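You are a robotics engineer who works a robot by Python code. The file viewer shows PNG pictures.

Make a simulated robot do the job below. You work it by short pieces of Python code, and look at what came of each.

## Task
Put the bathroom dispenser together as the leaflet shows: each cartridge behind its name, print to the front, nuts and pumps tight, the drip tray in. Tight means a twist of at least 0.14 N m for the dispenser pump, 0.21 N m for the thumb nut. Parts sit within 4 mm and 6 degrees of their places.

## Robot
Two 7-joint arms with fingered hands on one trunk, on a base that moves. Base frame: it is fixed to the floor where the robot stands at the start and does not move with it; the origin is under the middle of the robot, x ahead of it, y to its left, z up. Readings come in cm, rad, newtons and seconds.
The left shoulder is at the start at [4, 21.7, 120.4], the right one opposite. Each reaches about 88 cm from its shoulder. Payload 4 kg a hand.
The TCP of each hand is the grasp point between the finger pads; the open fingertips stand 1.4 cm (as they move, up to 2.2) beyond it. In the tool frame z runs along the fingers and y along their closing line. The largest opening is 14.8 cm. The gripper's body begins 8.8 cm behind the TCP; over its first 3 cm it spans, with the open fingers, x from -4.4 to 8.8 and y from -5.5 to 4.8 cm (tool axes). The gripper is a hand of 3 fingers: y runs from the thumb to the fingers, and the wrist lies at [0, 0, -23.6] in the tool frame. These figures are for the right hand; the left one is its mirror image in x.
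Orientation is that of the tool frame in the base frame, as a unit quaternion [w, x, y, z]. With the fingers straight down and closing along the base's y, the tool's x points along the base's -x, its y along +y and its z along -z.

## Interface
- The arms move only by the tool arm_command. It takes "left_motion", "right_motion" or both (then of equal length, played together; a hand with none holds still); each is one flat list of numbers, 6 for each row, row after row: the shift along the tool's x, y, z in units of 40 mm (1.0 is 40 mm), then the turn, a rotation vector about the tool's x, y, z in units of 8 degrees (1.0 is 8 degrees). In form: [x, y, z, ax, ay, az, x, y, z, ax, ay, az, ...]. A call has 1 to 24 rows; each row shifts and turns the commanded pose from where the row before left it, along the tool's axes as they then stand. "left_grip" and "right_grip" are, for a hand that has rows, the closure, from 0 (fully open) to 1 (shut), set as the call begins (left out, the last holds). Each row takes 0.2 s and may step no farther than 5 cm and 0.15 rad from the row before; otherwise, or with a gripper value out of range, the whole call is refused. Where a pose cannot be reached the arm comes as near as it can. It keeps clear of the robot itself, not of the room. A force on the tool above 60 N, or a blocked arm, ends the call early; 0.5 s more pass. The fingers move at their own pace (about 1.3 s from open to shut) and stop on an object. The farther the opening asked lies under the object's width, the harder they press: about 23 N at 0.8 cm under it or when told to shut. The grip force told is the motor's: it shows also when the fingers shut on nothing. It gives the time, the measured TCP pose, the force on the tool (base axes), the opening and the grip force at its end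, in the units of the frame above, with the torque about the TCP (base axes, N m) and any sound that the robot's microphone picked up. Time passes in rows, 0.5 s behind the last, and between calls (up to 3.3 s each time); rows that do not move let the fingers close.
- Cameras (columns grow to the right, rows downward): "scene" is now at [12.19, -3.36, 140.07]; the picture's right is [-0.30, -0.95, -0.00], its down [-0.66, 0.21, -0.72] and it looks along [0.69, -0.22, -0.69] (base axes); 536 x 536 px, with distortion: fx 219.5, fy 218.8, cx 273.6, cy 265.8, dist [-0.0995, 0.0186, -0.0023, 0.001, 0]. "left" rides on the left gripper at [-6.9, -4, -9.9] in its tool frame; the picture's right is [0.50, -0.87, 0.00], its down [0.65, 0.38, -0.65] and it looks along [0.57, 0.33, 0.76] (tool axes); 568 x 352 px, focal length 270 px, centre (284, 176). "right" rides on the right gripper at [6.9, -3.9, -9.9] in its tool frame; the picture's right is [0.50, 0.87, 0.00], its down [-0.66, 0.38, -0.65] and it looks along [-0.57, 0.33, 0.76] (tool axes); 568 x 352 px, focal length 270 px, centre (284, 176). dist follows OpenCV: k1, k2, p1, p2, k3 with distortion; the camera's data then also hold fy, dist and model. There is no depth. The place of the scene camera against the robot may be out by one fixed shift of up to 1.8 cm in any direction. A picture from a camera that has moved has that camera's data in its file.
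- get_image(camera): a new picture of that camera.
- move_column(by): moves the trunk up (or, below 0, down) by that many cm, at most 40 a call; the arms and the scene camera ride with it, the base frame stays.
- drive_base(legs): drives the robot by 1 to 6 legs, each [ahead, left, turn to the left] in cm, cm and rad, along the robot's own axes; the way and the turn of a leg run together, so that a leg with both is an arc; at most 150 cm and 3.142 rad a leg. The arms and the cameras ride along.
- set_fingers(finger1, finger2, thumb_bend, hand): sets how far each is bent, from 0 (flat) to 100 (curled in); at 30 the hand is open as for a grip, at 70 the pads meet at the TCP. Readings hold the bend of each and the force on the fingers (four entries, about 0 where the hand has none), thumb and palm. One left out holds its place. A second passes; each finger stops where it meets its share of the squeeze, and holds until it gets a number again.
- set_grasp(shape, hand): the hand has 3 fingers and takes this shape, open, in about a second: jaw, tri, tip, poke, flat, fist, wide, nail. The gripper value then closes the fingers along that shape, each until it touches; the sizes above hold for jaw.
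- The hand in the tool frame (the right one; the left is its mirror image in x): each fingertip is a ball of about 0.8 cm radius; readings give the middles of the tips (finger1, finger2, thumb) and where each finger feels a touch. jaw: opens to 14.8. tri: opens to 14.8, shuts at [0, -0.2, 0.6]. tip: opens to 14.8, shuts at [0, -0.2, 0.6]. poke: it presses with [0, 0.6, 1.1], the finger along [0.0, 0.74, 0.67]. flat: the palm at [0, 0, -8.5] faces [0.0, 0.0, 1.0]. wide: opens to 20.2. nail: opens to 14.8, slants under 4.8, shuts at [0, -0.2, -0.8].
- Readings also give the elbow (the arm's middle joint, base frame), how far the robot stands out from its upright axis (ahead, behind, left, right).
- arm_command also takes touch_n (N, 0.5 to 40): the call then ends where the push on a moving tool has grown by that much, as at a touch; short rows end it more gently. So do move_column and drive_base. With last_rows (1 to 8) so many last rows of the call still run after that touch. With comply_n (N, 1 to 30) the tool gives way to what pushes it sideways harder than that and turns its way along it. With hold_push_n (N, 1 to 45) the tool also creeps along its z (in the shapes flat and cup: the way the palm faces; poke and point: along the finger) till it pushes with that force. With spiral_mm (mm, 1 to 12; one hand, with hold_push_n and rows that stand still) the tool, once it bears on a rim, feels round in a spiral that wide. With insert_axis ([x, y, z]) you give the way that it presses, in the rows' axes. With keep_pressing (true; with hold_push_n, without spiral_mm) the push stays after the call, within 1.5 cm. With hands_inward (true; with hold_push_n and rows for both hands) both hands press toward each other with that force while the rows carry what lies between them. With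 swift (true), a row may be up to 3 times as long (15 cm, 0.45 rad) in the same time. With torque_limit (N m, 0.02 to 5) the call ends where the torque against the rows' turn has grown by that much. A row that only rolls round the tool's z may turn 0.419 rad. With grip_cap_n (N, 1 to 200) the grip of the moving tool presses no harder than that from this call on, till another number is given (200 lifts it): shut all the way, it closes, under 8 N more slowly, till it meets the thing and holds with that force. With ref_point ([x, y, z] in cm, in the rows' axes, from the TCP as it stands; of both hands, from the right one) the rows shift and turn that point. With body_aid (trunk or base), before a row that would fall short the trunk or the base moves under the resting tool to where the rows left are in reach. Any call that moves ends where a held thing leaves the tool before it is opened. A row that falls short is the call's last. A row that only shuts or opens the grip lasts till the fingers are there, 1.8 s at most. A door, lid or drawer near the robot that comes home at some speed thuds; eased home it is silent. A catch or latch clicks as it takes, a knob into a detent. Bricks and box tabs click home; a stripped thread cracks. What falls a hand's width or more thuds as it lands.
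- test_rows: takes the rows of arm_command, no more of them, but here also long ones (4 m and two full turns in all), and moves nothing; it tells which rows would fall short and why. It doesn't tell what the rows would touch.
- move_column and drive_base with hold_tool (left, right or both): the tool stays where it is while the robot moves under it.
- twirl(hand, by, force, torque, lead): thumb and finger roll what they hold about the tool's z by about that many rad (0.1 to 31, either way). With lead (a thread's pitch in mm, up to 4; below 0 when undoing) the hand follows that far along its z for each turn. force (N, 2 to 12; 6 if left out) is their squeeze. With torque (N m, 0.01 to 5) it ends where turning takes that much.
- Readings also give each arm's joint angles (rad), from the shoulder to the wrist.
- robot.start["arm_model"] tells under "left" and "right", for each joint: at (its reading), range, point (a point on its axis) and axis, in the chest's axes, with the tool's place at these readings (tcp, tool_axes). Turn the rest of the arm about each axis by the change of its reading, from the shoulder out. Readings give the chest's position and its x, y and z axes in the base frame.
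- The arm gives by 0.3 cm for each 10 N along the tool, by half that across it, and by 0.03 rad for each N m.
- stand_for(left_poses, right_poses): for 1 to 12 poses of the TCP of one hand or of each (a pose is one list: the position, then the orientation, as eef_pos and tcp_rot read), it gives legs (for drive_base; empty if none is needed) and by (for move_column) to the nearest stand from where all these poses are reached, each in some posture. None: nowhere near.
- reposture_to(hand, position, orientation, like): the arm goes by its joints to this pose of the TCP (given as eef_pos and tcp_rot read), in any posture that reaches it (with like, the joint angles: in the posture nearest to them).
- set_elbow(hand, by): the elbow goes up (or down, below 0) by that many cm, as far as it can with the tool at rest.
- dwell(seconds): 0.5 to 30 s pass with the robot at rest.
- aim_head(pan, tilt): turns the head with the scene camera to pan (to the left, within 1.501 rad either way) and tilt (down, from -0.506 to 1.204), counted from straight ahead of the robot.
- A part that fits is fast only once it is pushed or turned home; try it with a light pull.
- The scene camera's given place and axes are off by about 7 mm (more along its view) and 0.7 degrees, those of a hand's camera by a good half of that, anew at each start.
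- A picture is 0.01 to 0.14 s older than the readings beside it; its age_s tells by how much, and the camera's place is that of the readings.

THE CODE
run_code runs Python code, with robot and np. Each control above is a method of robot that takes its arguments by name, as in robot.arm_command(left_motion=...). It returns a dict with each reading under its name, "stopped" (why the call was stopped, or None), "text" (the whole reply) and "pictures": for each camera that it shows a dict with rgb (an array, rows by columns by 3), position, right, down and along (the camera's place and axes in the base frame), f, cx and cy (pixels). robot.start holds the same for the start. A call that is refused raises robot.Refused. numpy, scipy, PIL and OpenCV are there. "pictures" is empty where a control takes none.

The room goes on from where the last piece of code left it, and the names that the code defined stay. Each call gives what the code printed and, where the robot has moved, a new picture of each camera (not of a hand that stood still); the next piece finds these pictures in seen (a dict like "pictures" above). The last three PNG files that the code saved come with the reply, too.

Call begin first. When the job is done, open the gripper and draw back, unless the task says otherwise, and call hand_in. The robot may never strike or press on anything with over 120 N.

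Request:
begin()

```text
The code runs in /workdir/runs/start0.
time: 0.0
left_eef_pos: [50.83, -3.92, 115.26]
left_tcp_rot: [0.0, -0.001, 1.0, 0.0]
left_force: [0.6, 0.3, 0.1]
left_ft_torque: [-0.03, 0.02, 0.0]
left_grip_width: 14.78
left_finger_force: 0.1
left_shape: jaw
left_bend: [30.0, 30.0, 30.0]
left_finger forces: [0.0, 0.1, 0.0, 0.0, 0.2, 0.1]
left_fingertips: [[-7.09, 4.08, 0.58], [7.12, 4.12, 0.61], [0.02, -8.22, 0.55]]
left_joint angles: [1.934, 0.065, -1.534, 1.25, -1.993, 2.155, -1.101]
left_elbow: [38.3, 20.93, 133.44]
right_eef_pos: [33.58, -40.09, 121.52]
right_tcp_rot: [-0.001, 0.001, 1.0, 0.001]
right_force: [0.1, 0.8, 0.4]
right_ft_torque: [-0.01, -0.02, 0.0]
right_grip_width: 14.78
right_finger_force: 0.0
right_shape: jaw
right_bend: [30.0, 30.0, 30.0]
right_finger forces: [0.1, 0.1, 0.0, 0.1, 0.0, 0.0]
right_fingertips: [[7.09, 4.07, 0.67], [-7.11, 4.12, 0.68], [-0.02, -8.21, 0.58]]
right_joint angles: [-0.105, 2.103, 0.513, 1.923, -1.66, 2.105, 1.417]
right_elbow: [9.04, -52.61, 139.92]
trunk travel left (down, up): [-37.5, 13.1]
robot x, y, heading: [0.04, -0.3, -0.003]
stands out: [60.2, 27.6, 27.8, 60.7]
chest position: [0.53, -0.27, 120.41]
chest axes: [[1.0, 0.0, -0.0039], [0.0, 1.0, 0.002], [0.0039, -0.002, 1.0]]
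head pan, tilt: [-0.309, 0.761]
at 0 s; pictures: scene, right, left
```

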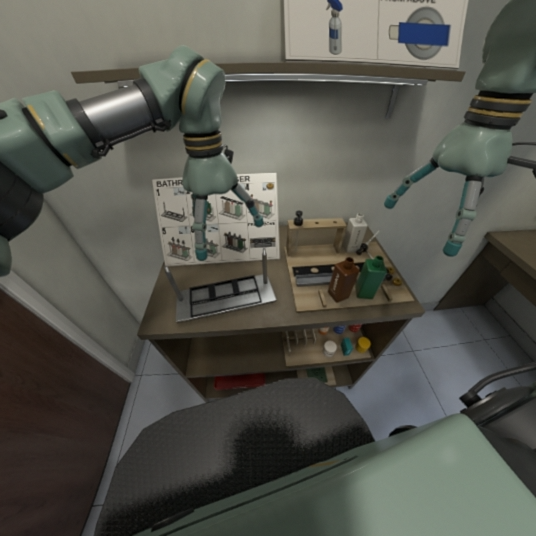

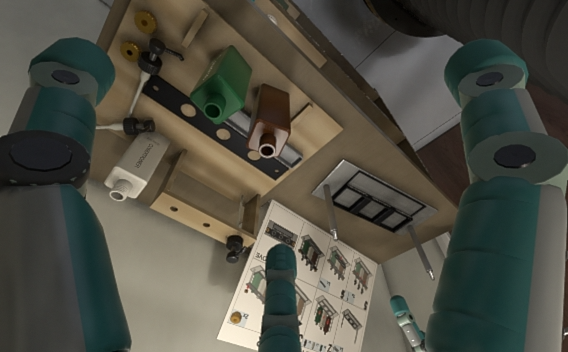

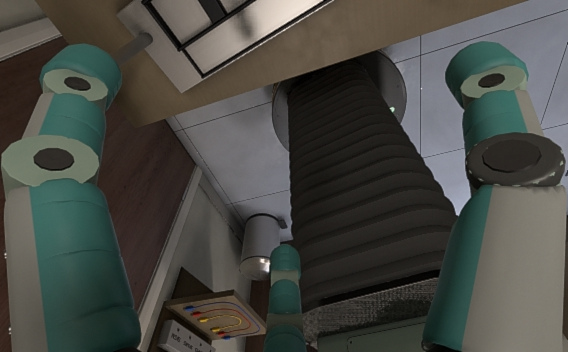

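```python
import numpy as np, cv2, json
from PIL import Image
s=robot.start
for k,v in s.items():
    if k not in('pictures','text'): print(k,v)
for c,p in s['pictures'].items():
    print(c,{k:v for k,v in p.items() if k!='rgb'})
def crop(p,box,sc,name):
    im=Image.fromarray(p['rgb'] if isinstance(p,dict) else p).crop(box)
    im=im.resize((int(im.width*sc),int(im.height*sc)),Image.LANCZOS); im.save(name)
crop(s['pictures']['scene'],(130,150,440,400),4,'a.png')
crop(s['pictures']['right'],(90,0,450,352),3,'b.png')
```

```text
stopped None
time 0.0
left_eef_pos [50.83, -3.92, 115.26]
left_tcp_rot [0.0, -0.001, 1.0, 0.0]
left_force [0.6, 0.3, 0.1]
left_ft_torque [-0.03, 0.02, 0.0]
left_grip_width 14.78
left_finger_force 0.1
left_shape jaw
left_bend [30.0, 30.0, 30.0]
left_finger forces [0.0, 0.1, 0.0, 0.0, 0.2, 0.1]
left_fingertips [[-7.09, 4.08, 0.58], [7.12, 4.12, 0.61], [0.02, -8.22, 0.55]]
left_joint angles [1.934, 0.065, -1.534, 1.25, -1.993, 2.155, -1.101]
left_elbow [38.3, 20.93, 133.44]
right_eef_pos [33.58, -40.09, 121.52]
right_tcp_rot [-0.001, 0.001, 1.0, 0.001]
right_force [0.1, 0.8, 0.4]
right_ft_torque [-0.01, -0.02, 0.0]
right_grip_width 14.78
right_finger_force 0.0
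right_shape jaw
right_bend [30.0, 30.0, 30.0]
right_finger forces [0.1, 0.1, 0.0, 0.1, 0.0, 0.0]
right_fingertips [[7.09, 4.07, 0.67], [-7.11, 4.12, 0.68], [-0.02, -8.21, 0.58]]
right_joint angles [-0.105, 2.103, 0.513, 1.923, -1.66, 2.105, 1.417]
right_elbow [9.04, -52.61, 139.92]
trunk travel left (down, up) [-37.5, 13.1]
robot x, y, heading [0.04, -0.3, -0.003]
stands out [60.2, 27.6, 27.8, 60.7]
chest position [0.53, -0.27, 120.41]
chest axes [[1.0, 0.0, -0.0039], [0.0, 1.0, 0.002], [0.0039, -0.002, 1.0]]
head pan, tilt [-0.309, 0.761]
arm_model {'left': {'at': [1.93452, 0.06388, -1.53432, 1.24913, -1.99386, 2.15601, -1.10095], 'range': [[-1.15192, 2.96706], [-0.40143, 2.56563], [-2.56563, 2.56563], [0.03491, 2.51327], [-2.86234, 2.86234], [-2.86234, 2.86234], [-3.00197, 3.00197]], 'point': [[3.54, 14.88, 0.07], [3.54, 21.89, 0.05], [13.74, 22.6, 3.98], [37.69, 21.25, 13.32], [43.31, 14.15, 15.79], [49.7, -3.33, 18.99], [49.74, -3.35, 13.49]], 'axis': [[0.0, -1.0, 0.002], [-0.3593, 0.0018, 0.9332], [-0.9313, -0.0645, -0.3585], [0.3613, -0.0383, -0.9317], [-0.3384, 0.9257, -0.1692], [0.3883, 0.7738, 0.5005], [-0.0069, 0.0031, 1.0]], 'slides': [False, False, False, False, False, False, False], 'tcp': [49.86, -3.4, -4.58], 'tool_axes': [[-1.0, -0.0004, -0.0069], [-0.0003, 1.0, -0.0031], [0.0069, -0.0031, -1.0]]}, 'right': {'at': [-0.10489, 2.10312, 0.51243, 1.92283, -1.65928, 2.10487, 1.41808], 'range': [[-1.15192, 2.96706], [-0.40143, 2.56563], [-2.56563, 2.56563], [0.03491, 2.51327], [-2.86234, 2.86234], [-2.86234, 2.86234], [-3.00197, 3.00197]], 'point': [[3.54, -14.4, 0.12], [3.54, -21.42, 0.14], [4.1, -30.85, 5.69], [8.14, -52.1, 19.64], [16.66, -49.55, 22.63], [32.46, -39.52, 25.21], [32.5, -39.54, 19.71]], 'axis': [[0.0, -1.0, 0.002], [-0.9949, 0.0002, 0.1009], [0.0512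, -0.8606, 0.5067], [-0.412, 0.444, 0.7957], [0.8363, 0.5309, 0.1367], [0.1378, 0.8542, -0.5014], [0.008, -0.0027, -1.0]], 'slides': [False, False, False, False, False, False, False], 'tcp': [32.65, -39.59, 1.65], 'tool_axes': [[-1.0, 0.0024, -0.008], [0.0024, 1.0, -0.0027], [0.008, -0.0027, -1.0]]}}
scene {'position': array([ 12.19,  -3.36, 140.07]), 'right': array([-3.037e-01, -9.528e-01, -7.000e-04]), 'down': array([-0.6603,  0.211 , -0.7208]), 'along': array([ 0.6869, -0.2184, -0.6932]), 'f': 219.5, 'cx': 273.6, 'cy': 265.8, 'fy': 218.8, 'dist': array([-0.0995,  0.0186, -0.0023,  0.001 ,  0.    ]), 'model': 'radial', 'age_s': 0.027}
right {'position': array([ 26.7 , -44.  , 131.44]), 'right': array([-0.4998,  0.8661,  0.0012]), 'down': array([0.6553, 0.3773, 0.6544]), 'along': array([ 0.5664,  0.328 , -0.7561]), 'f': 270.1, 'cx': 284.0, 'cy': 176.0, 'age_s': 0.052}
left {'position': array([ 57.62,  -7.82, 125.08]), 'right': array([-5.003e-01, -8.658e-01, -6.000e-04]), 'down': array([-0.6544,  0.3776,  0.6552]), 'along': array([-0.567 ,  0.3283, -0.7555]), 'f': 270.1, 'cx': 284.0, 'cy': 176.0, 'age_s': 0.03}
at 0 s; pictures: a.png, b.png
```

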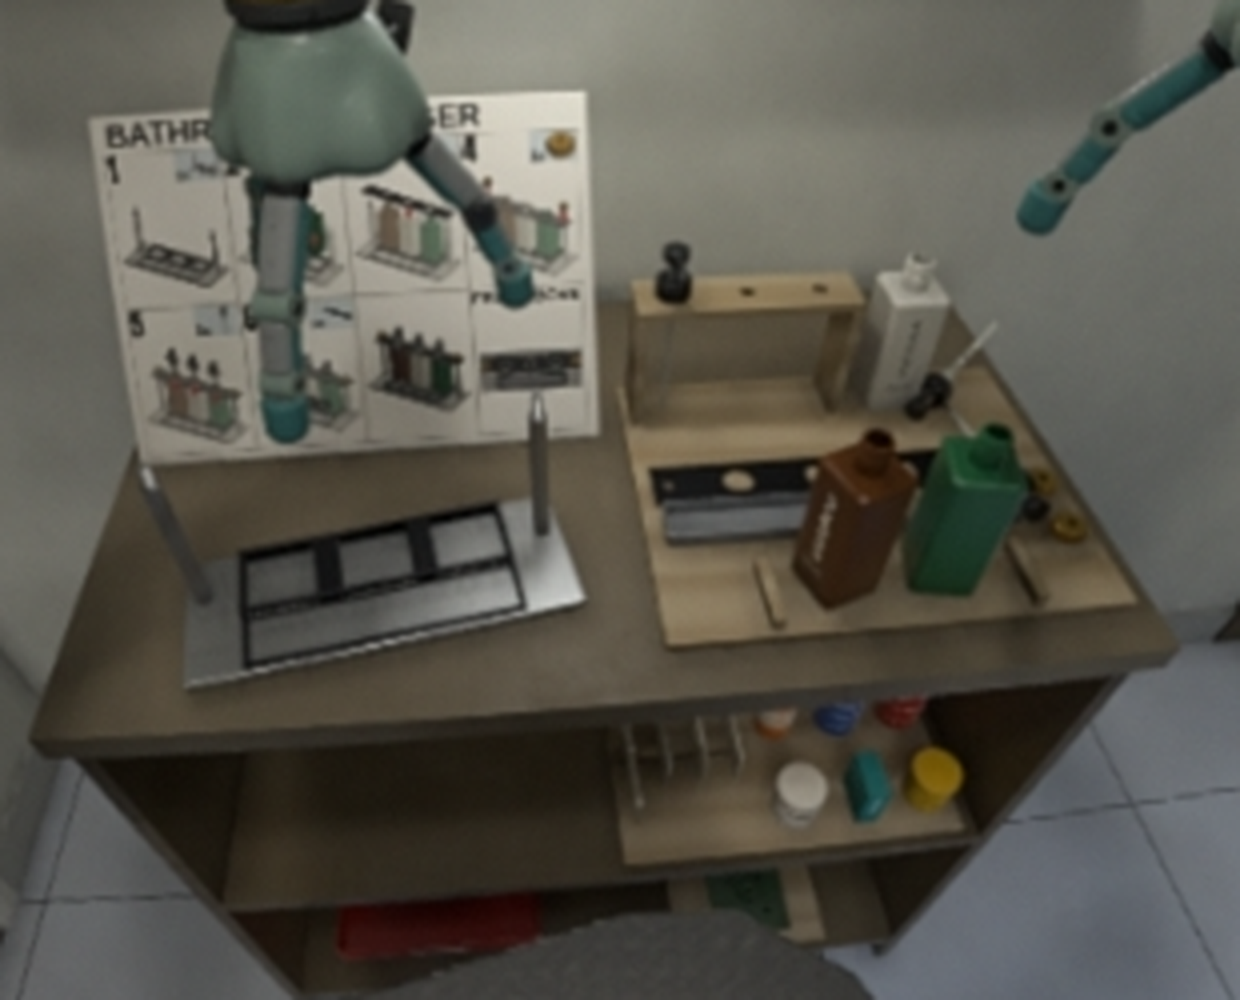

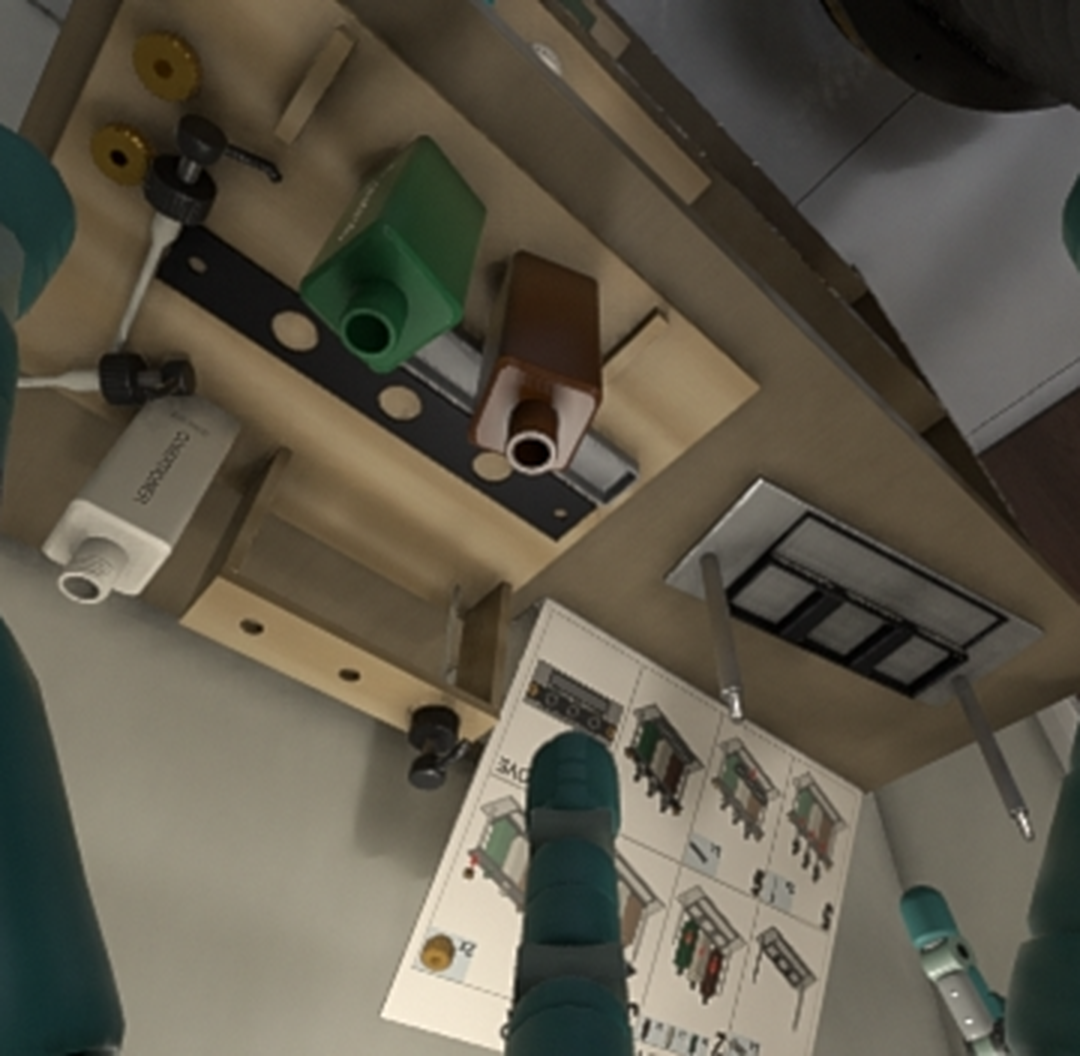

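```python
from scipy.spatial.transform import Rotation as Rot
np.set_printoptions(precision=2,suppress=True,linewidth=150)
def Kof(p): return np.array([[p['f'],0,p['cx']],[0,p.get('fy',p['f']),p['cy']],[0,0,1.]])
def Rc(p): return np.array([p['right'],p['down'],p['along']],float)
def ray(p,u,v):
    if 'dist' in p:
        xy=cv2.undistortPointsIter(np.array([[[u,v]]],float),Kof(p),np.array(p['dist']),None,None,(3,100,1e-9))[0,0]
    else: xy=np.array([(u-p['cx'])/p['f'],(v-p['cy'])/p['f']])
    d=Rc(p).T@np.array([xy[0],xy[1],1]); return np.array(p['position'],float),d/np.linalg.norm(d)
def proj(p,X):
    X=np.atleast_2d(np.array(X,float)); c=(X-np.array(p['position']))@Rc(p).T
    d=np.array(p['dist']) if 'dist' in p else np.zeros(5)
    uv,_=cv2.projectPoints(c,np.zeros(3),np.zeros(3),Kof(p),d); return uv[:,0]
def onz(p,u,v,z):
    o,d=ray(p,u,v); return o+d*(z-o[2])/d[2]
def tri(*obs):
    A=np.zeros((3,3));b=np.zeros(3);R=[ray(*o) for o in obs]
    for o,d in R:
        M=np.eye(3)-np.outer(d,d);A+=M;b+=M@o
    X=np.linalg.solve(A,b)
    return X,np.array([np.linalg.norm(np.cross(X-o,d)) for o,d in R])
S0=s['pictures']['scene'];R0=s['pictures']['right']
def sa(x,y): return (S0,130+x/4,150+y/4)
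def rb(x,y): return (R0,90+x/3,y/3)
for n,a,b in [('postR top',(537,397),(738,718)),('postL top',(147,468),(1028,835)),('base FR',(583,600),(762,480)),('base FL',(187,686),(1041,632)),('brown',(877,438),(531,450)),('green',(997,433),(367,330)),('white',(921,260),(84,585)),('board FL',(668,643),(760,385)),('nut1',(1069,526),(165,66)),('nut2',(1040,482),(119,155)),('hole3',(820,289),(252,626)),('hole2',(747,291),(349,674)),('leafBR',(598,435),(548,600)),('leafTR',(585,92),(382,1017)),('bar',(668,487),(560,513))]:
    print(n,*tri(sa(*a),rb(*b)))
```

```text
postR top [ 57.6  -15.07 101.5 ] [0.08 0.08]
postL top [ 57.84  10.78 102.03] [0.09 0.09]
base FR [ 50.1  -16.15  87.14] [0.16 0.16]
base FL [50.77 12.64 87.66] [0.1 0.1]
brown [ 46.46 -35.27 101.44] [0.15 0.15]
green [ 44.68 -43.77 101.12] [0.13 0.13]
white [ 65.48 -51.5  101.42] [0.04 0.04]
board FL [ 44.42 -20.82  87.02] [0.33 0.33]
nut1 [ 44.65 -57.04  87.  ] [0.24 0.24]
nut2 [ 50.09 -58.38  86.73] [0.12 0.12]
hole3 [ 67.14 -43.01  99.08] [0.08 0.08]
hole2 [ 68.36 -36.61  99.28] [0.04 0.04]
leafBR [ 67.82 -23.27  86.9 ] [0.06 0.06]
leafTR [ 82.04 -26.51 112.72] [0.27 0.27]
bar [ 59.59 -26.77  86.96] [0.01 0.01]
at 0 s; pictures: none, as the robot has not moved
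```

```python
for n,uv in [('TFL',(35,740)),('TFR',(1178,645)),('TBR',(945,295)),('boardFR',(1137,601)),('boardBL',(618,385)),('leafBL',(143,465))]:
    print(n,onz(*sa(*uv),86.5))
r=robot.aim_head(pan=-0.2,tilt=0.15)
S1=robot.get_image(camera='scene')['pictures']['scene']
crop(S1,(0,0,536,536),2,'a.png')
r=robot.move_column(by=8)
S2=robot.get_image(camera='scene')['pictures']['scene']
crop(S2,(0,0,536,536),2,'b.png')
print(r['text'])
```

```text
TFL [50.21 23.55 86.5 ]
TFR [ 32.42 -57.48  86.5 ]
TBR [ 78.63 -68.27  86.5 ]
boardFR [ 36.87 -57.43  86.5 ]
boardBL [ 74.45 -27.6   86.5 ]
leafBL [76.82 16.89 86.5 ]
time: 3.1
left_eef_pos: [50.8, -3.77, 123.35]
left_tcp_rot: [-0.001, -0.001, 1.0, 0.001]
left_force: [0.2, 0.1, -0.2]
left_ft_torque: [0.03, 0.02, -0.01]
left_grip_width: 14.78
left_finger_force: 0.1
left_shape: jaw
left_bend: [30.0, 30.0, 30.0]
left_finger forces: [0.0, 0.1, 0.1, 0.0, 0.0, 0.0]
left_fingertips: [[-7.09, 4.08, 0.58], [7.12, 4.12, 0.61], [0.02, -8.22, 0.55]]
left_joint angles: [1.93, 0.065, -1.531, 1.25, -2.002, 2.162, -1.103]
left_elbow: [38.68, 21.03, 141.51]
right_eef_pos: [33.69, -40.17, 129.57]
right_tcp_rot: [-0.002, 0.002, 1.0, 0.001]
right_force: [0.5, -1.2, -0.7]
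right_ft_torque: [0.0, 0.0, -0.01]
right_grip_width: 14.78
right_finger_force: 0.1
right_shape: jaw
right_bend: [30.0, 30.0, 30.0]
right_finger forces: [0.1, 0.0, 0.0, 0.1, 0.0, 0.0]
right_fingertips: [[7.09, 4.07, 0.67], [-7.11, 4.12, 0.68], [-0.02, -8.21, 0.58]]
right_joint angles: [-0.108, 2.098, 0.515, 1.925, -1.663, 2.108, 1.419]
right_elbow: [8.52, -52.52, 147.64]
trunk travel left (down, up): [-45.5, 5.1]
robot x, y, heading: [0.04, -0.3, -0.003]
stands out: [60.3, 27.6, 27.8, 60.8]
chest position: [0.57, -0.29, 128.39]
chest axes: [[1.0, 0.0, -0.004], [0.0, 1.0, 0.0021], [0.004, -0.0021, 1.0]]
head pan, tilt: [-0.202, 0.148]
at 3 s; pictures: scene, right, left, a.png, b.png
```

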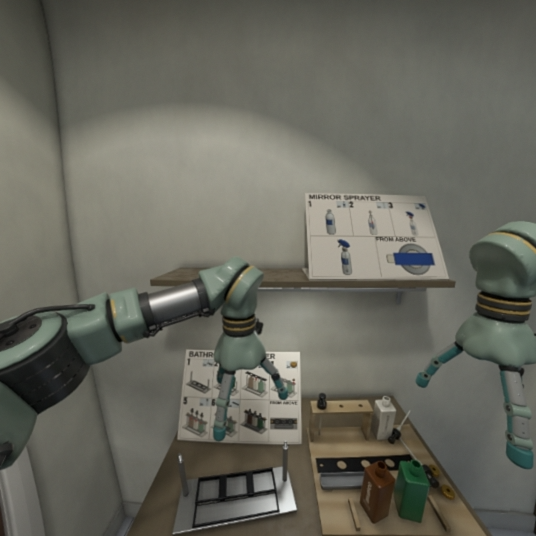

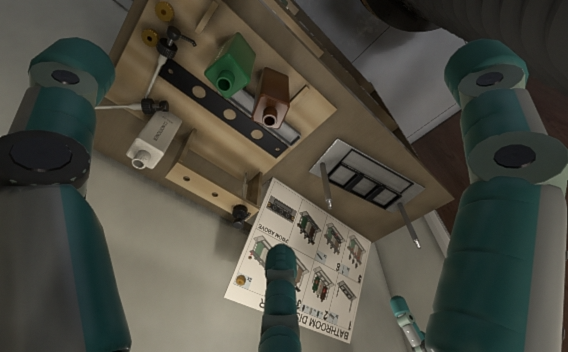

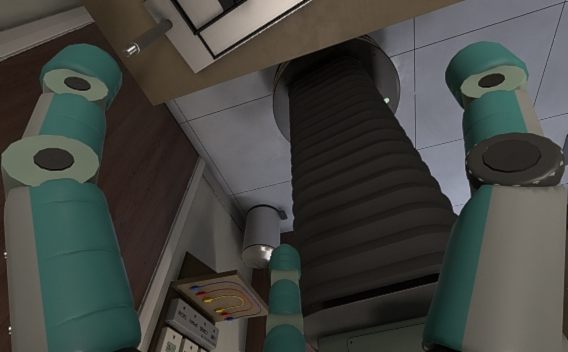

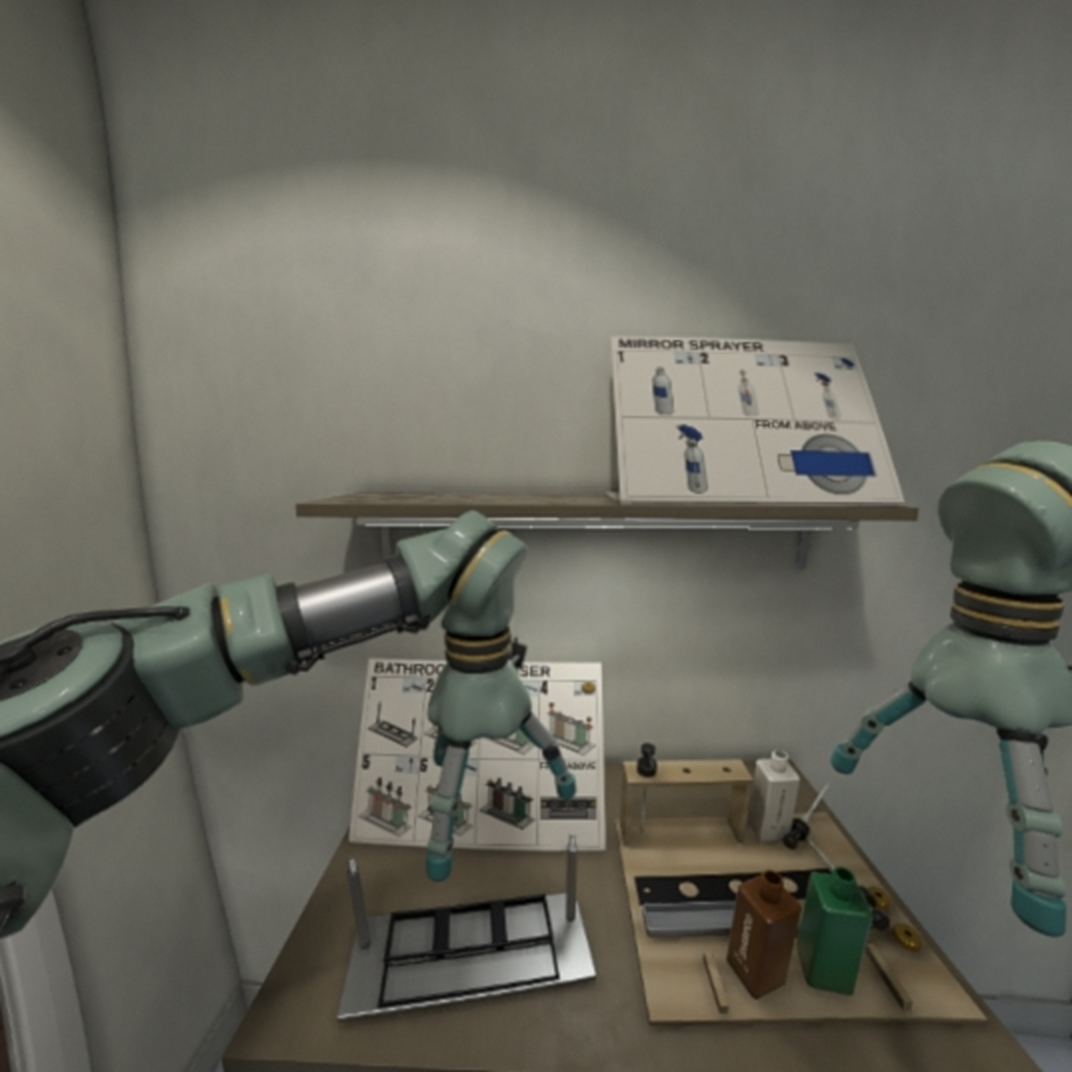

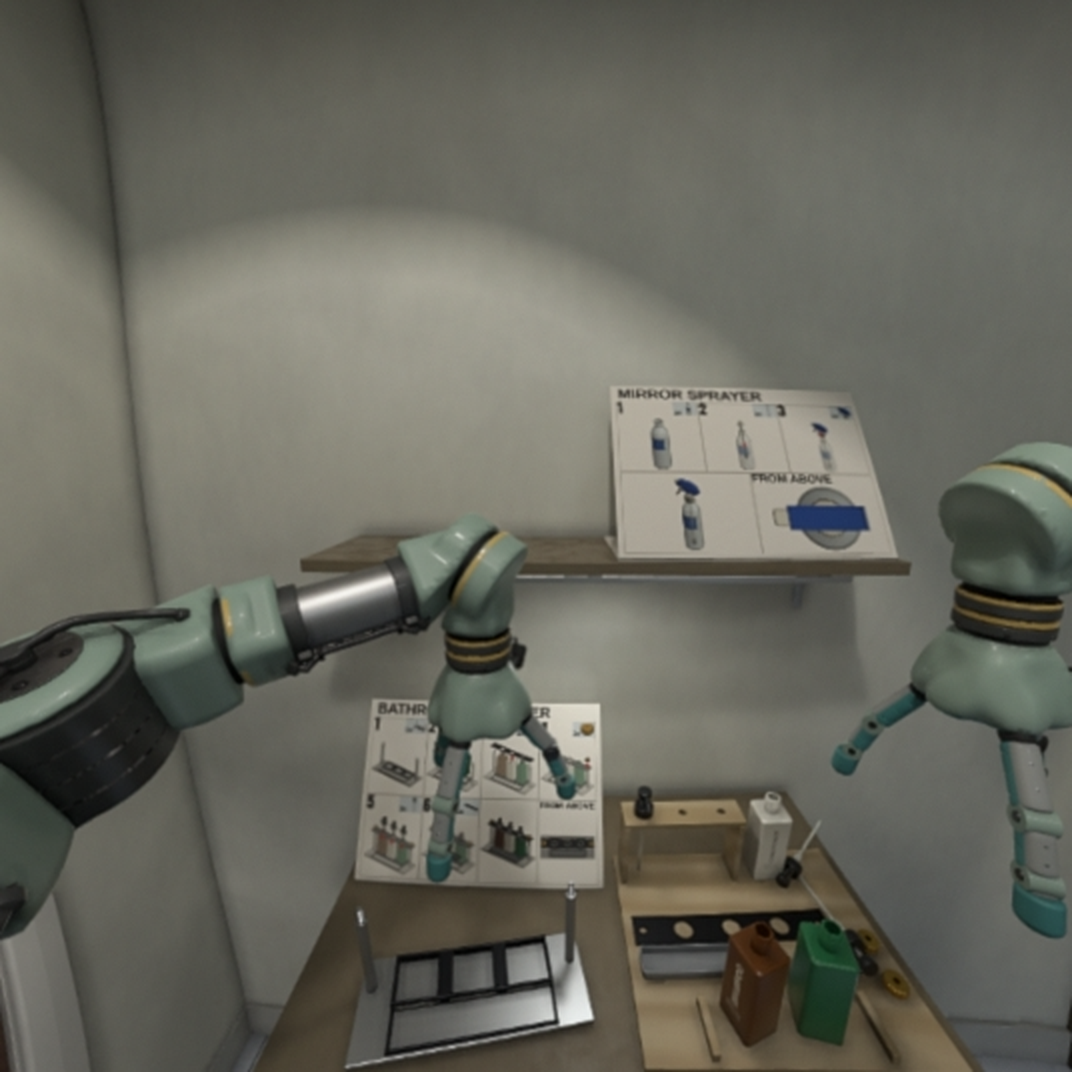

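```python
print(tri((S1,297/2,505/2),(S2,301/2,560/2),(S0,73,72)))
print(tri((S1,918/2,508/2),(S2,910/2,562/2),(S0,465,70)))
print(tri((S1,340/2,494/2),(S2,360/2,536/2)))
AM=s['arm_model']
def q2R(q): return Rot.from_quat([q[1],q[2],q[3],q[0]]).as_matrix()
def R2q(R):
    x,y,z,w=Rot.from_matrix(R).as_quat(); return [float(w),float(x),float(y),float(z)]
def fk_chest(h,q):
    m=AM[h]; R=np.eye(3); t=np.zeros(3); pts=[];axs=[]
    for i in range(7):
        p=np.array(m['point'][i]); a=np.array(m['axis'][i]); a=a/np.linalg.norm(a)
        pts.append(R@p+t); axs.append(R@a)
        Ri=Rot.from_rotvec(a*(q[i]-m['at'][i])).as_matrix()
        t=R@(p-Ri@p)+t; R=R@Ri
    return R@np.array(m['tcp'])+t, R@np.array(m['tool_axes']).T, np.array(pts), np.array(axs)
def chest(r): return np.array(r['chest position']),np.array(r['chest axes']).T
def fk(h,q,r):
    c,C=chest(r); p,R,pts,axs=fk_chest(h,q); return C@p+c,C@R,pts@C.T+c,axs@C.T
for h in('left','right'):
    p,R,pts,axs=fk(h,r[h+'_joint angles'],r); print(p,r[h+'_eef_pos']);print(R);print(pts)
print([k for k in r])
print([m for m in dir(robot) if not m.startswith('_')])
```

```text
(array([ 81.56,  20.45, 141.45]), array([0.1 , 0.17, 0.26]))
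(array([ 60.41, -65.84, 141.49]), array([0.18, 0.18, 0.19]))
(array([ 89.45,  14.95, 142.99]), array([1.45, 1.45]))
[ 50.44  -3.59 123.49] [50.8, -3.77, 123.35]
[[-1. -0.  0.]
 [-0.  1.  0.]
 [-0.  0. -1.]]
[[  4.11  14.59 128.48]
 [  4.11  21.6  128.47]
 [ 14.34  22.31 132.32]
 [ 38.37  20.97 141.46]
 [ 44.    13.87 143.89]
 [ 50.4   -3.61 147.06]
 [ 50.41  -3.61 141.56]]
[ 33.19 -39.91 129.67] [33.69, -40.17, 129.57]
[[-1.  0.  0.]
 [ 0.  1.  0.]
 [-0.  0. -1.]]
[[  4.11 -14.69 128.47]
 [  4.11 -21.71 128.47]
 [  4.7  -31.18 133.95]
 [  8.83 -52.53 147.72]
 [ 17.36 -49.98 150.68]
 [ 33.15 -39.92 153.23]
 [ 33.15 -39.92 147.73]]
['stopped', 'text', 'time', 'left_eef_pos', 'left_tcp_rot', 'left_force', 'left_ft_torque', 'left_grip_width', 'left_finger_force', 'left_shape', 'left_bend', 'left_finger forces', 'left_fingertips', 'left_joint angles', 'left_elbow', 'right_eef_pos', 'right_tcp_rot', 'right_force', 'right_ft_torque', 'right_grip_width', 'right_finger_force', 'right_shape', 'right_bend', 'right_finger forces', 'right_fingertips', 'right_joint angles', 'right_elbow', 'trunk travel left (down, up)', 'robot x, y, heading', 'stands out', 'chest position', 'chest axes', 'head pan, tilt', 'pictures']
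['Refused', 'start']
at 3 s; pictures: none, as the robot has not moved
```

```python
ST=r
LOG=[]
def upd(r):
    global ST
    if 'right_eef_pos' in r: ST=r
    return r
def pose(h): return np.array(ST[h+'_eef_pos'],float),q2R(ST[h+'_tcp_rot'])
def rep(h,r=None):
    r=r or ST
    print(h,'t',r['time'],'pos',r[h+'_eef_pos'],'q',r[h+'_tcp_rot'],'F',r[h+'_force'],'T',r[h+'_ft_torque'],'w',r[h+'_grip_width'],'gf',r[h+'_finger_force'],'ff',r[h+'_finger forces'],'stop:',r['stopped'])
def extra(r):
    keys=set(r.keys())
    for l in r['text'].split('\n'):
        if l.split(':')[0] not in keys or 'sound' in l.split(':')[0]: print('  >',l)
def rows_to(p0,R0,p1,R1,step=3.0,ang=0.12,n=None):
    rv=Rot.from_matrix(R0.T@R1).as_rotvec()
    if n is None: n=max(1,int(np.ceil(max(np.linalg.norm(p1-p0)/step,np.linalg.norm(rv)/ang)-1e-9)))
    out=[];R=R0.copy();dp=(np.array(p1)-p0)/n;dR=Rot.from_rotvec(rv/n).as_matrix()
    for i in range(n):
        out.append(list(R.T@dp/4)+list(np.degrees(rv/n)/8)); R=R@dR
    return out
def flat(rows): return [float(x) for r_ in rows for x in r_]
def cmd(h,rows,grip=None,**kw):
    a={h+'_motion':flat(rows)}
    if grip is not None: a[h+'_grip']=float(grip)
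    return upd(robot.arm_command(**a,**kw))
Z6=[0]*6
def grip(h,g,n=1,**kw): return cmd(h,[Z6]*n,grip=g,**kw)
for shp in ('jaw','tri','tip','nail'):
    upd(robot.set_grasp(shape=shp,hand='right'))
    for g in (0.2,0.4,0.5,0.6,0.7,0.8,0.9,1.0):
        r=grip('right',g)
        print(shp,g,r['right_grip_width'],r['right_bend'],r['right_fingertips'])
extra(r)
print(r['pictures'].keys())
```

```text
jaw 0.2 11.78 [38.0, 38.0, 39.0] [[5.85, 3.44, 0.61], [-5.81, 3.36, 0.65], [-0.04, -6.65, 0.65]]
jaw 0.4 8.86 [46.0, 46.0, 46.0] [[4.5, 2.62, 0.62], [-4.48, 2.56, 0.55], [0.01, -5.2, 0.66]]
jaw 0.5 7.26 [50.0, 50.0, 50.0] [[3.87, 2.18, 0.68], [-3.72, 2.13, 0.64], [-0.06, -4.63, 0.68]]
jaw 0.6 5.36 [58.0, 58.0, 55.0] [[2.64, 1.51, 0.44], [-2.58, 1.52, 0.39], [-0.02, -3.25, 0.51]]
jaw 0.7 4.28 [61.0, 61.0, 59.0] [[2.23, 1.3, 0.4], [-2.21, 1.29, 0.45], [-0.05, -2.55, 0.45]]
jaw 0.8 2.82 [63.0, 63.0, 63.0] [[1.88, 1.1, 0.66], [-1.92, 1.09, 0.54], [-0.04, -2.23, 0.62]]
jaw 0.9 1.65 [67.0, 67.0, 65.0] [[1.27, 0.64, 0.52], [-1.34, 0.68, 0.49], [-0.02, -1.51, 0.49]]
jaw 1.0 0.01 [71.0, 71.0, 70.0] [[0.56, 0.35, 0.49], [-0.52, 0.35, 0.58], [-0.01, -0.5, 0.5]]
tri 0.2 11.26 [41.0, 41.0, 40.0] [[5.47, 3.04, 0.74], [-5.38, 3.08, 0.68], [-0.01, -6.47, 0.72]]
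tri 0.4 8.87 [46.0, 46.0, 46.0] [[4.5, 2.54, 0.54], [-4.4, 2.64, 0.63], [-0.01, -5.21, 0.63]]
tri 0.5 7.36 [50.0, 50.0, 50.0] [[3.87, 2.15, 0.58], [-3.87, 2.27, 0.7], [0.0, -4.48, 0.5]]
tri 0.6 5.81 [55.0, 55.0, 54.0] [[3.15, 1.78, 0.57], [-3.06, 1.8, 0.47], [0.06, -3.71, 0.66]]
tri 0.7 4.33 [60.0, 60.0, 58.0] [[2.42, 1.29, 0.51], [-2.39, 1.35, 0.46], [0.03, -2.7, 0.55]]
tri 0.8 2.87 [62.0, 62.0, 62.0] [[1.83, 1.03, 0.62], [-1.9, 1.07, 0.53], [0.06, -2.16, 0.59]]
tri 0.9 1.37 [69.0, 69.0, 66.0] [[1.05, 0.59, 0.51], [-0.93, 0.59, 0.44], [0.0, -1.37, 0.52]]
tri 1.0 0.01 [71.0, 71.0, 70.0] [[0.56, 0.32, 0.56], [-0.54, 0.28, 0.6], [0.0, -0.57, 0.5]]
tip 0.2 11.76 [38.0, 38.0, 39.0] [[5.83, 3.35, 0.62], [-5.74, 3.28, 0.59], [-0.03, -6.78, 0.63]]
tip 0.4 8.81 [46.0, 46.0, 46.0] [[4.55, 2.62, 0.59], [-4.48, 2.5, 0.6], [0.05, -5.27, 0.56]]
tip 0.5 7.38 [50.0, 50.0, 50.0] [[3.79, 2.26, 0.66], [-3.82, 2.19, 0.6], [-0.04, -4.46, 0.65]]
tip 0.6 5.59 [56.0, 56.0, 55.0] [[2.83, 1.65, 0.44], [-2.95, 1.62, 0.45], [0.02, -3.51, 0.52]]
tip 0.7 4.44 [59.0, 58.0, 58.0] [[2.53, 1.53, 0.52], [-2.56, 1.51, 0.7], [0.0, -3.04, 0.57]]
tip 0.8 2.85 [66.0, 67.0, 63.0] [[1.5, 0.89, 0.31], [-1.5, 0.81, 0.33], [0.03, -1.78, 0.35]]
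tip 0.9 1.51 [68.0, 68.0, 66.0] [[1.23, 0.72, 0.38], [-1.13, 0.59, 0.54], [0.08, -1.34, 0.62]]
tip 1.0 0.0 [71.0, 71.0, 70.0] [[0.6, 0.3, 0.52], [-0.5, 0.35, 0.66], [-0.04, -0.52, 0.53]]
nail 0.2 11.33 [38.0, 38.0, 40.0] [[5.8, 3.3, 0.59], [-5.68, 3.29, 0.56], [-0.06, -6.65, 0.58]]
nail 0.4 8.88 [46.0, 46.0, 46.0] [[4.48, 2.59, 0.61], [-4.45, 2.55, 0.62], [-0.01, -5.19, 0.64]]
nail 0.5 7.33 [50.0, 50.0, 50.0] [[3.87, 2.18, 0.56], [-3.89, 2.22, 0.63], [-0.01, -4.52, 0.6]]
nail 0.6 5.7 [56.0, 56.0, 47.0] [[3.28, 1.9, -0.21], [-3.26, 1.95, -0.23], [0.0, -3.78, -0.12]]
nail 0.7 4.65 [62.0, 62.0, 51.0] [[2.64, 1.49, -0.79], [-2.57, 1.51, -0.76], [0.0, -3.15, -0.87]]
nail 0.8 2.84 [67.0, 67.0, 55.0] [[1.87, 1.07, -0.81], [-1.94, 1.08, -0.83], [-0.02, -2.33, -0.78]]
nail 0.9 1.43 [72.0, 72.0, 59.0] [[1.4, 0.77, -0.95], [-1.32, 0.68, -0.85], [-0.01, -1.51, -0.74]]
nail 1.0 0.0 [75.0, 75.0, 65.0] [[0.61, 0.35, -0.73], [-0.49, 0.36, -0.82], [-0.01, -0.53, -0.74]]
dict_keys([])
at 49 s; pictures: scene, right
```

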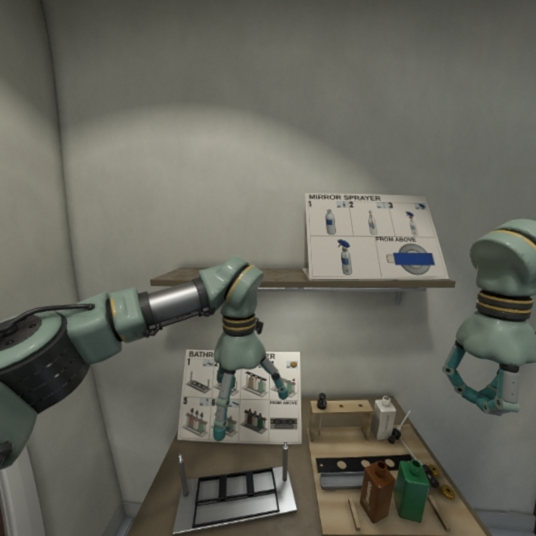

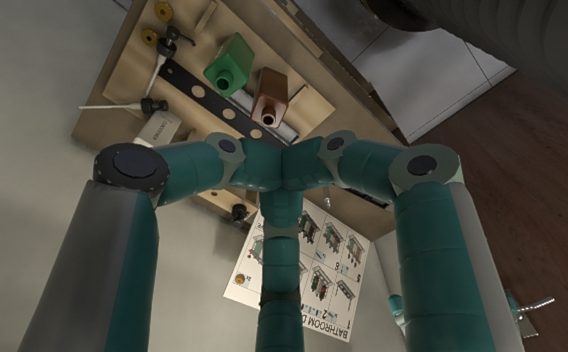

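```python
print('floor corner',onz(S0,135,376,0),onz(S0,100,500,0))
CAM={}
for h in('left','right'):
    P=s['pictures'][h];p=np.array(s[h+'_eef_pos']);R=q2R(s[h+'_tcp_rot'])
    CAM[h]=(R.T@(P['position']-p),R.T@Rc(P).T)
    print(h,CAM[h])
def Rz(a): return Rot.from_euler('z',a,degrees=True).as_matrix()
def Rax(ax,a): return Rot.from_rotvec(np.array(ax,float)/np.linalg.norm(ax)*np.radians(a)).as_matrix()
RD=np.diag([-1.,1,-1])
def down(yaw): return Rz(yaw)@RD
def test(h,rows):
    r=robot.test_rows(**{h+'_motion':flat(rows)}); return r['text']
def go(h,p1,R1=None,step=3.0,ang=0.12,g=None,check=True,quiet=False,**kw):
    p0,R0=pose(h); p1=np.array(p1,float); R1=R0 if R1 is None else R1
    rows=rows_to(p0,R0,p1,R1,step,ang)
    for i in range(0,len(rows),24):
        r=cmd(h,rows[i:i+24],grip=g,**kw)
        if r['stopped']: break
    p,R=pose(h)
    e=np.degrees(Rot.from_matrix(R1@R.T).magnitude())
    if not quiet or r['stopped'] or np.linalg.norm(p-p1)>0.4 or e>1.5:
        print(h,'at',p,'err',p-p1,'ang %.1f'%e,'F',r[h+'_force'],'w',r[h+'_grip_width'],'q',r[h+'_joint angles'],'el',r[h+'_elbow'],'stop',r['stopped']); extra(r)
    return r
def tgo(h,p1,R1=None):
    p0,R0=pose(h);R1=R0 if R1 is None else R1
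    rows=rows_to(p0,R0,np.array(p1,float),R1,n=12); print(test(h,rows))
def look(h,c,t,roll=180):
    # camera at c looking at t; roll=180: picture upside down (tool below the optical axis is 0)
    a=np.array(t,float)-c;a/=np.linalg.norm(a)
    rt=np.cross(a,[0,0,1.]);rt/=np.linalg.norm(rt);dn=np.cross(a,rt)
    Rcam=Rax(a,roll)@np.array([rt,dn,a]).T
    R=Rcam@CAM[h][1].T
    R=Rot.from_matrix(R).as_matrix()
    return np.array(c,float)-R@CAM[h][0],R
upd(robot.set_grasp(shape='tip',hand='right'))
tgo('left',[38,28,125])
for roll in(0,180):
    p,R=look('right',np.array([52,-6,120.]),[77,-6,101],roll);print(p,R);tgo('right',p,R)
```

```text
floor corner [81.31 66.77  0.  ] [24.61 77.82  0.  ]
left (array([-6.78, -3.91, -9.82]), array([[ 0.5 ,  0.65,  0.57],
       [-0.86,  0.38,  0.33],
       [ 0.  , -0.66,  0.76]]))
right (array([ 6.89, -3.9 , -9.91]), array([[ 0.5 , -0.65, -0.57],
       [ 0.87,  0.38,  0.33],
       [ 0.  , -0.65,  0.76]]))
every row is in reach
left fingertips at the last pose, as now bent (base frame): [[45.1, 32.2, 124.4], [30.9, 32.2, 124.4], [38.0, 19.9, 124.4]]
[ 62.4   -5.94 112.73] [[-0.06  0.03  1.  ]
 [-0.5  -0.87 -0.  ]
 [ 0.86 -0.5   0.06]]
right hand would fall short: row 6, 7, 8, 9, 10, 11, 12 (row 6: joint 2, 5 at its end (1 is at the shoulder); short by 3.8 cm and 0.227 rad; another posture of the arm reaches the last pose; with body_aid the robot looks for a place from which the rows are in reach)
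right fingertips at the last pose, as now bent (base frame): [[62.7, -13.2, 116.9], [63.6, -6.0, 104.7], [62.7, 0.9, 116.9]]
[ 61.79  -6.06 111.92] [[-0.85  0.49  0.21]
 [ 0.5   0.87  0.  ]
 [-0.18  0.1  -0.98]]
right hand would fall short: row 9, 10, 11, 12 (row 9: joint 1, 2 at its end (1 is at the shoulder); short by 2.1 cm and 0.017 rad; no clear posture reaches the last pose from here; it does with the base 0.0 cm ahead and 10.0 to the left; it does with the tool turned by [0.489, 0.14, 0.105] rad about the base axes; with body_aid the robot looks for a place from which the rows are in reach)
right fingertips at the last pose, as now bent (base frame): [[57.9, 0.9, 110.5], [69.9, -6.3, 113.0], [57.9, -13.2, 110.5]]
at 50 s; pictures: scene, right
```

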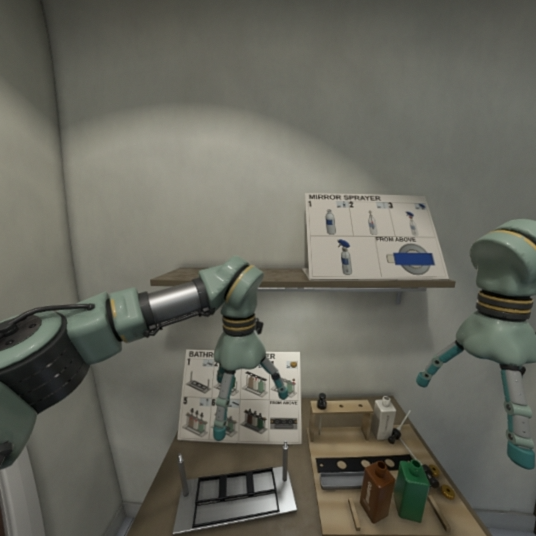

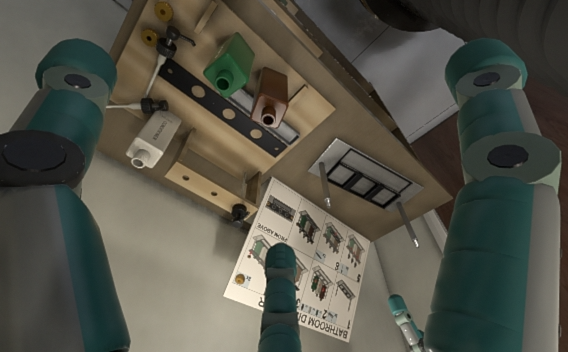

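```python
from scipy.optimize import least_squares
def ik(h,p,R,q0,r=None,w=0.02,dz=0):
    r=r or ST; c,C=chest(r); c=c+[0,0,dz]
    pc=C.T@(np.array(p,float)-c);Rc_=C.T@R
    rg=np.array(AM[h]['range']);q=np.clip(np.array(q0,float),rg[:,0]+.02,rg[:,1]-.02)
    for it in range(60):
        pp,RR,pts,axs=fk_chest(h,q)
        e=np.r_[(pc-pp)/20,Rot.from_matrix(Rc_@RR.T).as_rotvec()]
        if np.linalg.norm(e)<1e-3: return q
        J=np.vstack([np.cross(axs,pp-pts).T/20,axs.T])
        dq=J.T@np.linalg.solve(J@J.T+w*w*np.eye(6),e)
        dq*=min(1,0.5/np.abs(dq).max())
        q=np.clip(q+dq,rg[:,0],rg[:,1])
    return None
def margin(h,q):
    rg=np.array(AM[h]['range']);return np.minimum(q-rg[:,0],rg[:,1]-q)
def postures(h,p,R,n=40,dz=0,show=6):
    rg=np.array(AM[h]['range']);rs=np.random.RandomState(0);out=[]
    for i in range(n):
        q=ik(h,p,R,rg[:,0]+rs.rand(7)*(rg[:,1]-rg[:,0]),dz=dz)
        if q is not None: out.append(q)
    out.sort(key=lambda q:-margin(h,q).min())
    for q in out[:show]:
        print(q,'m %.2f'%margin(h,q).min(),'elbow',fk(h,q,ST)[2][3]+[0,0,dz])
    return out
r=go('left',[36,26,125])
for roll in(0,180):
    p,R=look('right',np.array([52,-6,120.]),[77,-6,101],roll);print(roll);postures('right',p,R)
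for pt in([45,-40,101],[58,-2,101],[58,10,103],[65,-51,101],[45,-57,87]):
    print(pt);postures('right',pt,down(0),dz=-8,show=4)
```

```text
left at [ 35.88  26.13 125.03] err [-0.12  0.13  0.03] ang 0.0 F [0.2, -0.7, 0.8] w 14.78 q [2.089, 0.972, -1.499, 2.11, -1.904, 2.32, -1.204] el [23.62, 50.12, 139.91] stop None
0
[ 1.31  0.39 -1.82  1.94  2.06  2.    0.09] m 0.58 elbow [ 37.41 -32.78 118.7 ]
[ 1.33  0.39 -1.86  1.94  0.27 -2.02 -1.68] m 0.58 elbow [ 37.67 -32.59 119.43]
[ 0.63  0.26 -0.92  1.94  2.05  1.38 -0.36] m 0.58 elbow [ 26.5  -28.55 100.52]
[ 0.53  0.17 -0.77  1.94  2.08  1.25 -0.45] m 0.57 elbow [ 24.08 -25.69  98.19]
[ 1.54  0.3  -2.13  1.94  0.5  -2.15 -1.35] m 0.43 elbow [ 39.53 -29.8  125.69]
[ 1.56  0.29 -2.16  1.94  2.16  2.16  0.32] m 0.40 elbow [ 39.67 -29.39 126.34]
180
[ 1.39  0.17 -0.97  1.27  1.97 -2.46  0.8 ] m 0.40 elbow [ 40.07 -25.17 123.5 ]
[ 2.05  0.13 -2.29  1.27 -1.38  1.23  2.65] m 0.28 elbow [ 37.22 -23.85 143.71]
[ 1.33  0.13 -0.86  1.27  1.98 -2.61  0.86] m 0.25 elbow [ 39.91 -23.94 121.87]
[ 1.27  0.07 -0.71  1.27  2.04 -2.86  1.  ] m 0.00 elbow [ 39.58 -22.   119.95]
[ 2.16  0.   -2.57  1.27 -0.99  1.03  2.55] m 0.00 elbow [ 35.73 -19.98 146.71]
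[ 2.16  0.   -2.57  1.27 -0.99  1.03  2.55] m 0.00 elbow [ 35.73 -19.98 146.71]
[45, -40, 101]
[ 1.96  1.15 -1.97  1.8  -1.99  1.81  1.62] m 0.60 elbow [ 20.66 -53.62 126.18]
[ 1.55  1.17 -1.42  1.8  -2.27  2.11  1.48] m 0.60 elbow [ 21.06 -53.9  120.76]
[ 1.31  1.13 -1.08  1.8   2.38 -2.33 -0.08] m 0.48 elbow [ 21.6  -53.46 117.34]
[ 1.3   1.13 -1.06  1.8  -2.5   2.34  1.33] m 0.37 elbow [ 21.64 -53.41 117.13]
[58, -2, 101]
[ 1.39  0.07 -1.05  1.14  2.18 -2.53  0.38] m 0.34 elbow [ 40.26 -21.64 115.58]
[ 1.98  0.02 -2.29  1.14 -1.25  1.4   1.99] m 0.28 elbow [ 38.29 -19.82 133.21]
[ 2.04 -0.05 -2.45  1.14 -1.03  1.3   1.94] m 0.12 elbow [ 37.47 -17.9  134.88]
[ 1.31  0.02 -0.85  1.14  2.25 -2.84  0.58] m 0.02 elbow [ 39.8  -19.84 113.11]
[58, 10, 103]
[ 1.49 -0.3  -0.93  0.66  1.9  -2.42  0.19] m 0.10 elbow [ 38.12  -8.3  119.43]
[ 1.89 -0.31 -2.27  0.66 -1.24  1.66  1.85] m 0.09 elbow [ 36.83  -8.   129.46]
[ 1.92 -0.34 -2.38  0.66 -1.1   1.62  1.83] m 0.06 elbow [ 36.43  -7.42 130.01]
[ 1.43 -0.35 -0.69  0.66  1.74 -2.57  0.24] m 0.05 elbow [ 37.53  -7.03 118.09]
[65, -51, 101]
[45, -57, 87]
[ 0.67  1.08 -0.46  1.29  1.86 -2.12 -0.88] m 0.74 elbow [ 17.44 -53.16 107.94]
[ 0.66  1.07 -0.44  1.29  1.86 -2.13 -0.88] m 0.73 elbow [ 17.49 -53.04 107.68]
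[ 1.35  0.15  1.6   1.29 -0.78 -1.84 -2.44] m 0.55 elbow [ 38.76 -29.84 112.69]
[ 0.9   1.2  -0.91  1.29 -2.38  1.85  1.01] m 0.48 elbow [ 17.21 -54.68 112.41]
at 54 s; pictures: scene, right, left
```

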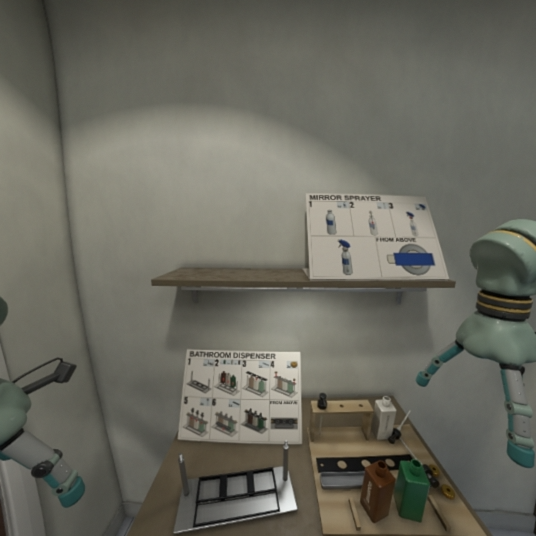

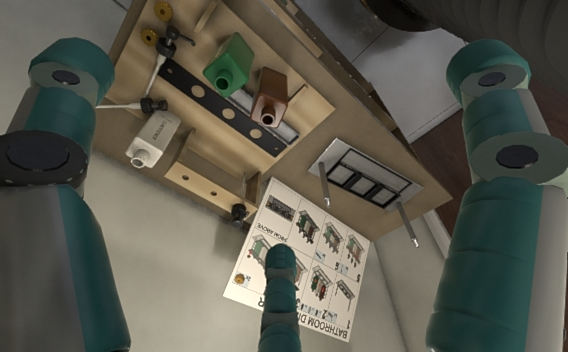

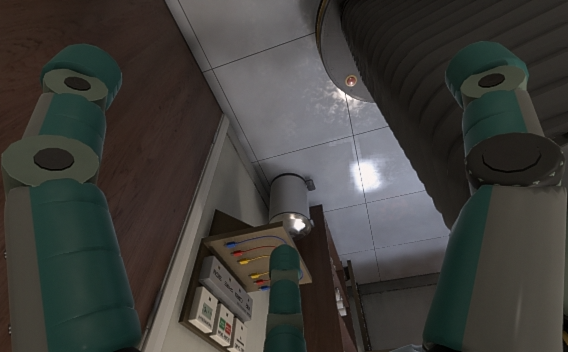

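```python
p=np.array([36,-34,128.]);q=ik('right',p,down(0),[1.9,1.0,-1.5,2.0,-1.9,2.2,1.3]);print(q,fk('right',q,ST)[2][3])
r=upd(robot.reposture_to(hand='right',position=list(p),orientation=R2q(down(0)),like=[float(x) for x in q]))
rep('right');print(r['right_joint angles'],r['right_elbow']);extra(r)
r=upd(robot.drive_base(legs=[[9,0,0]]));print(r['text'])
upd(robot.aim_head(pan=-0.3,tilt=0.8));
```

```text
[ 2.22  1.11 -1.6   1.96 -2.1   2.55  1.49] [ 19.07 -52.9  139.86]
right t 60.0 pos [36.05, -34.13, 127.95] q [-0.001, 0.001, 1.0, 0.001] F [0.6, 0.3, -0.1] T [-0.01, -0.01, -0.03] w 14.74 gf 0.0 ff [0.1, 0.0, 0.0, 0.0, 0.0, 0.0] stop: None
[2.185, 1.117, -1.546, 1.979, -2.126, 2.594, 1.485] [19.53, -52.98, 139.59]
time: 62.1
left_eef_pos: [44.52, 26.08, 125.2]
left_tcp_rot: [0.001, 0.0, 1.0, 0.001]
left_force: [-0.2, -0.1, 0.0]
left_ft_torque: [-0.02, 0.0, 0.03]
left_grip_width: 14.78
left_finger_force: 0.0
left_shape: jaw
left_bend: [30.0, 30.0, 30.0]
left_finger forces: [0.1, 0.0, 0.1, 0.0, 0.0, 0.0]
left_fingertips: [[-7.09, 4.08, 0.58], [7.12, 4.12, 0.61], [0.02, -8.22, 0.55]]
left_joint angles: [2.075, 0.974, -1.48, 2.117, -1.913, 2.33, -1.203]
left_elbow: [32.97, 50.25, 139.93]
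right_eef_pos: [44.58, -34.08, 127.96]
right_tcp_rot: [0.002, 0.002, 1.0, 0.002]
right_force: [0.0, -1.0, -1.0]
right_ft_torque: [0.01, 0.01, -0.04]
right_grip_width: 14.74
right_finger_force: 0.0
right_shape: tip
right_bend: [30.0, 30.0, 30.0]
right_finger forces: [0.1, 0.1, 0.0, 0.1, 0.0, 0.0]
right_fingertips: [[7.06, 4.11, 0.57], [-7.1, 3.99, 0.63], [0.0, -8.14, 0.63]]
right_joint angles: [2.185, 1.119, -1.545, 1.983, -2.124, 2.594, 1.487]
right_elbow: [27.72, -53.15, 139.52]
trunk travel left (down, up): [-45.6, 4.9]
robot x, y, heading: [8.94, -0.42, -0.001]
stands out: [45.0, 27.6, 56.7, 60.1]
chest position: [9.09, -0.11, 128.59]
chest axes: [[1.0, -0.0019, -0.0017], [0.0019, 1.0, 0.0003], [0.0017, -0.0003, 1.0]]
head pan, tilt: [-0.202, 0.148]
at 64 s; pictures: scene, right, left
```

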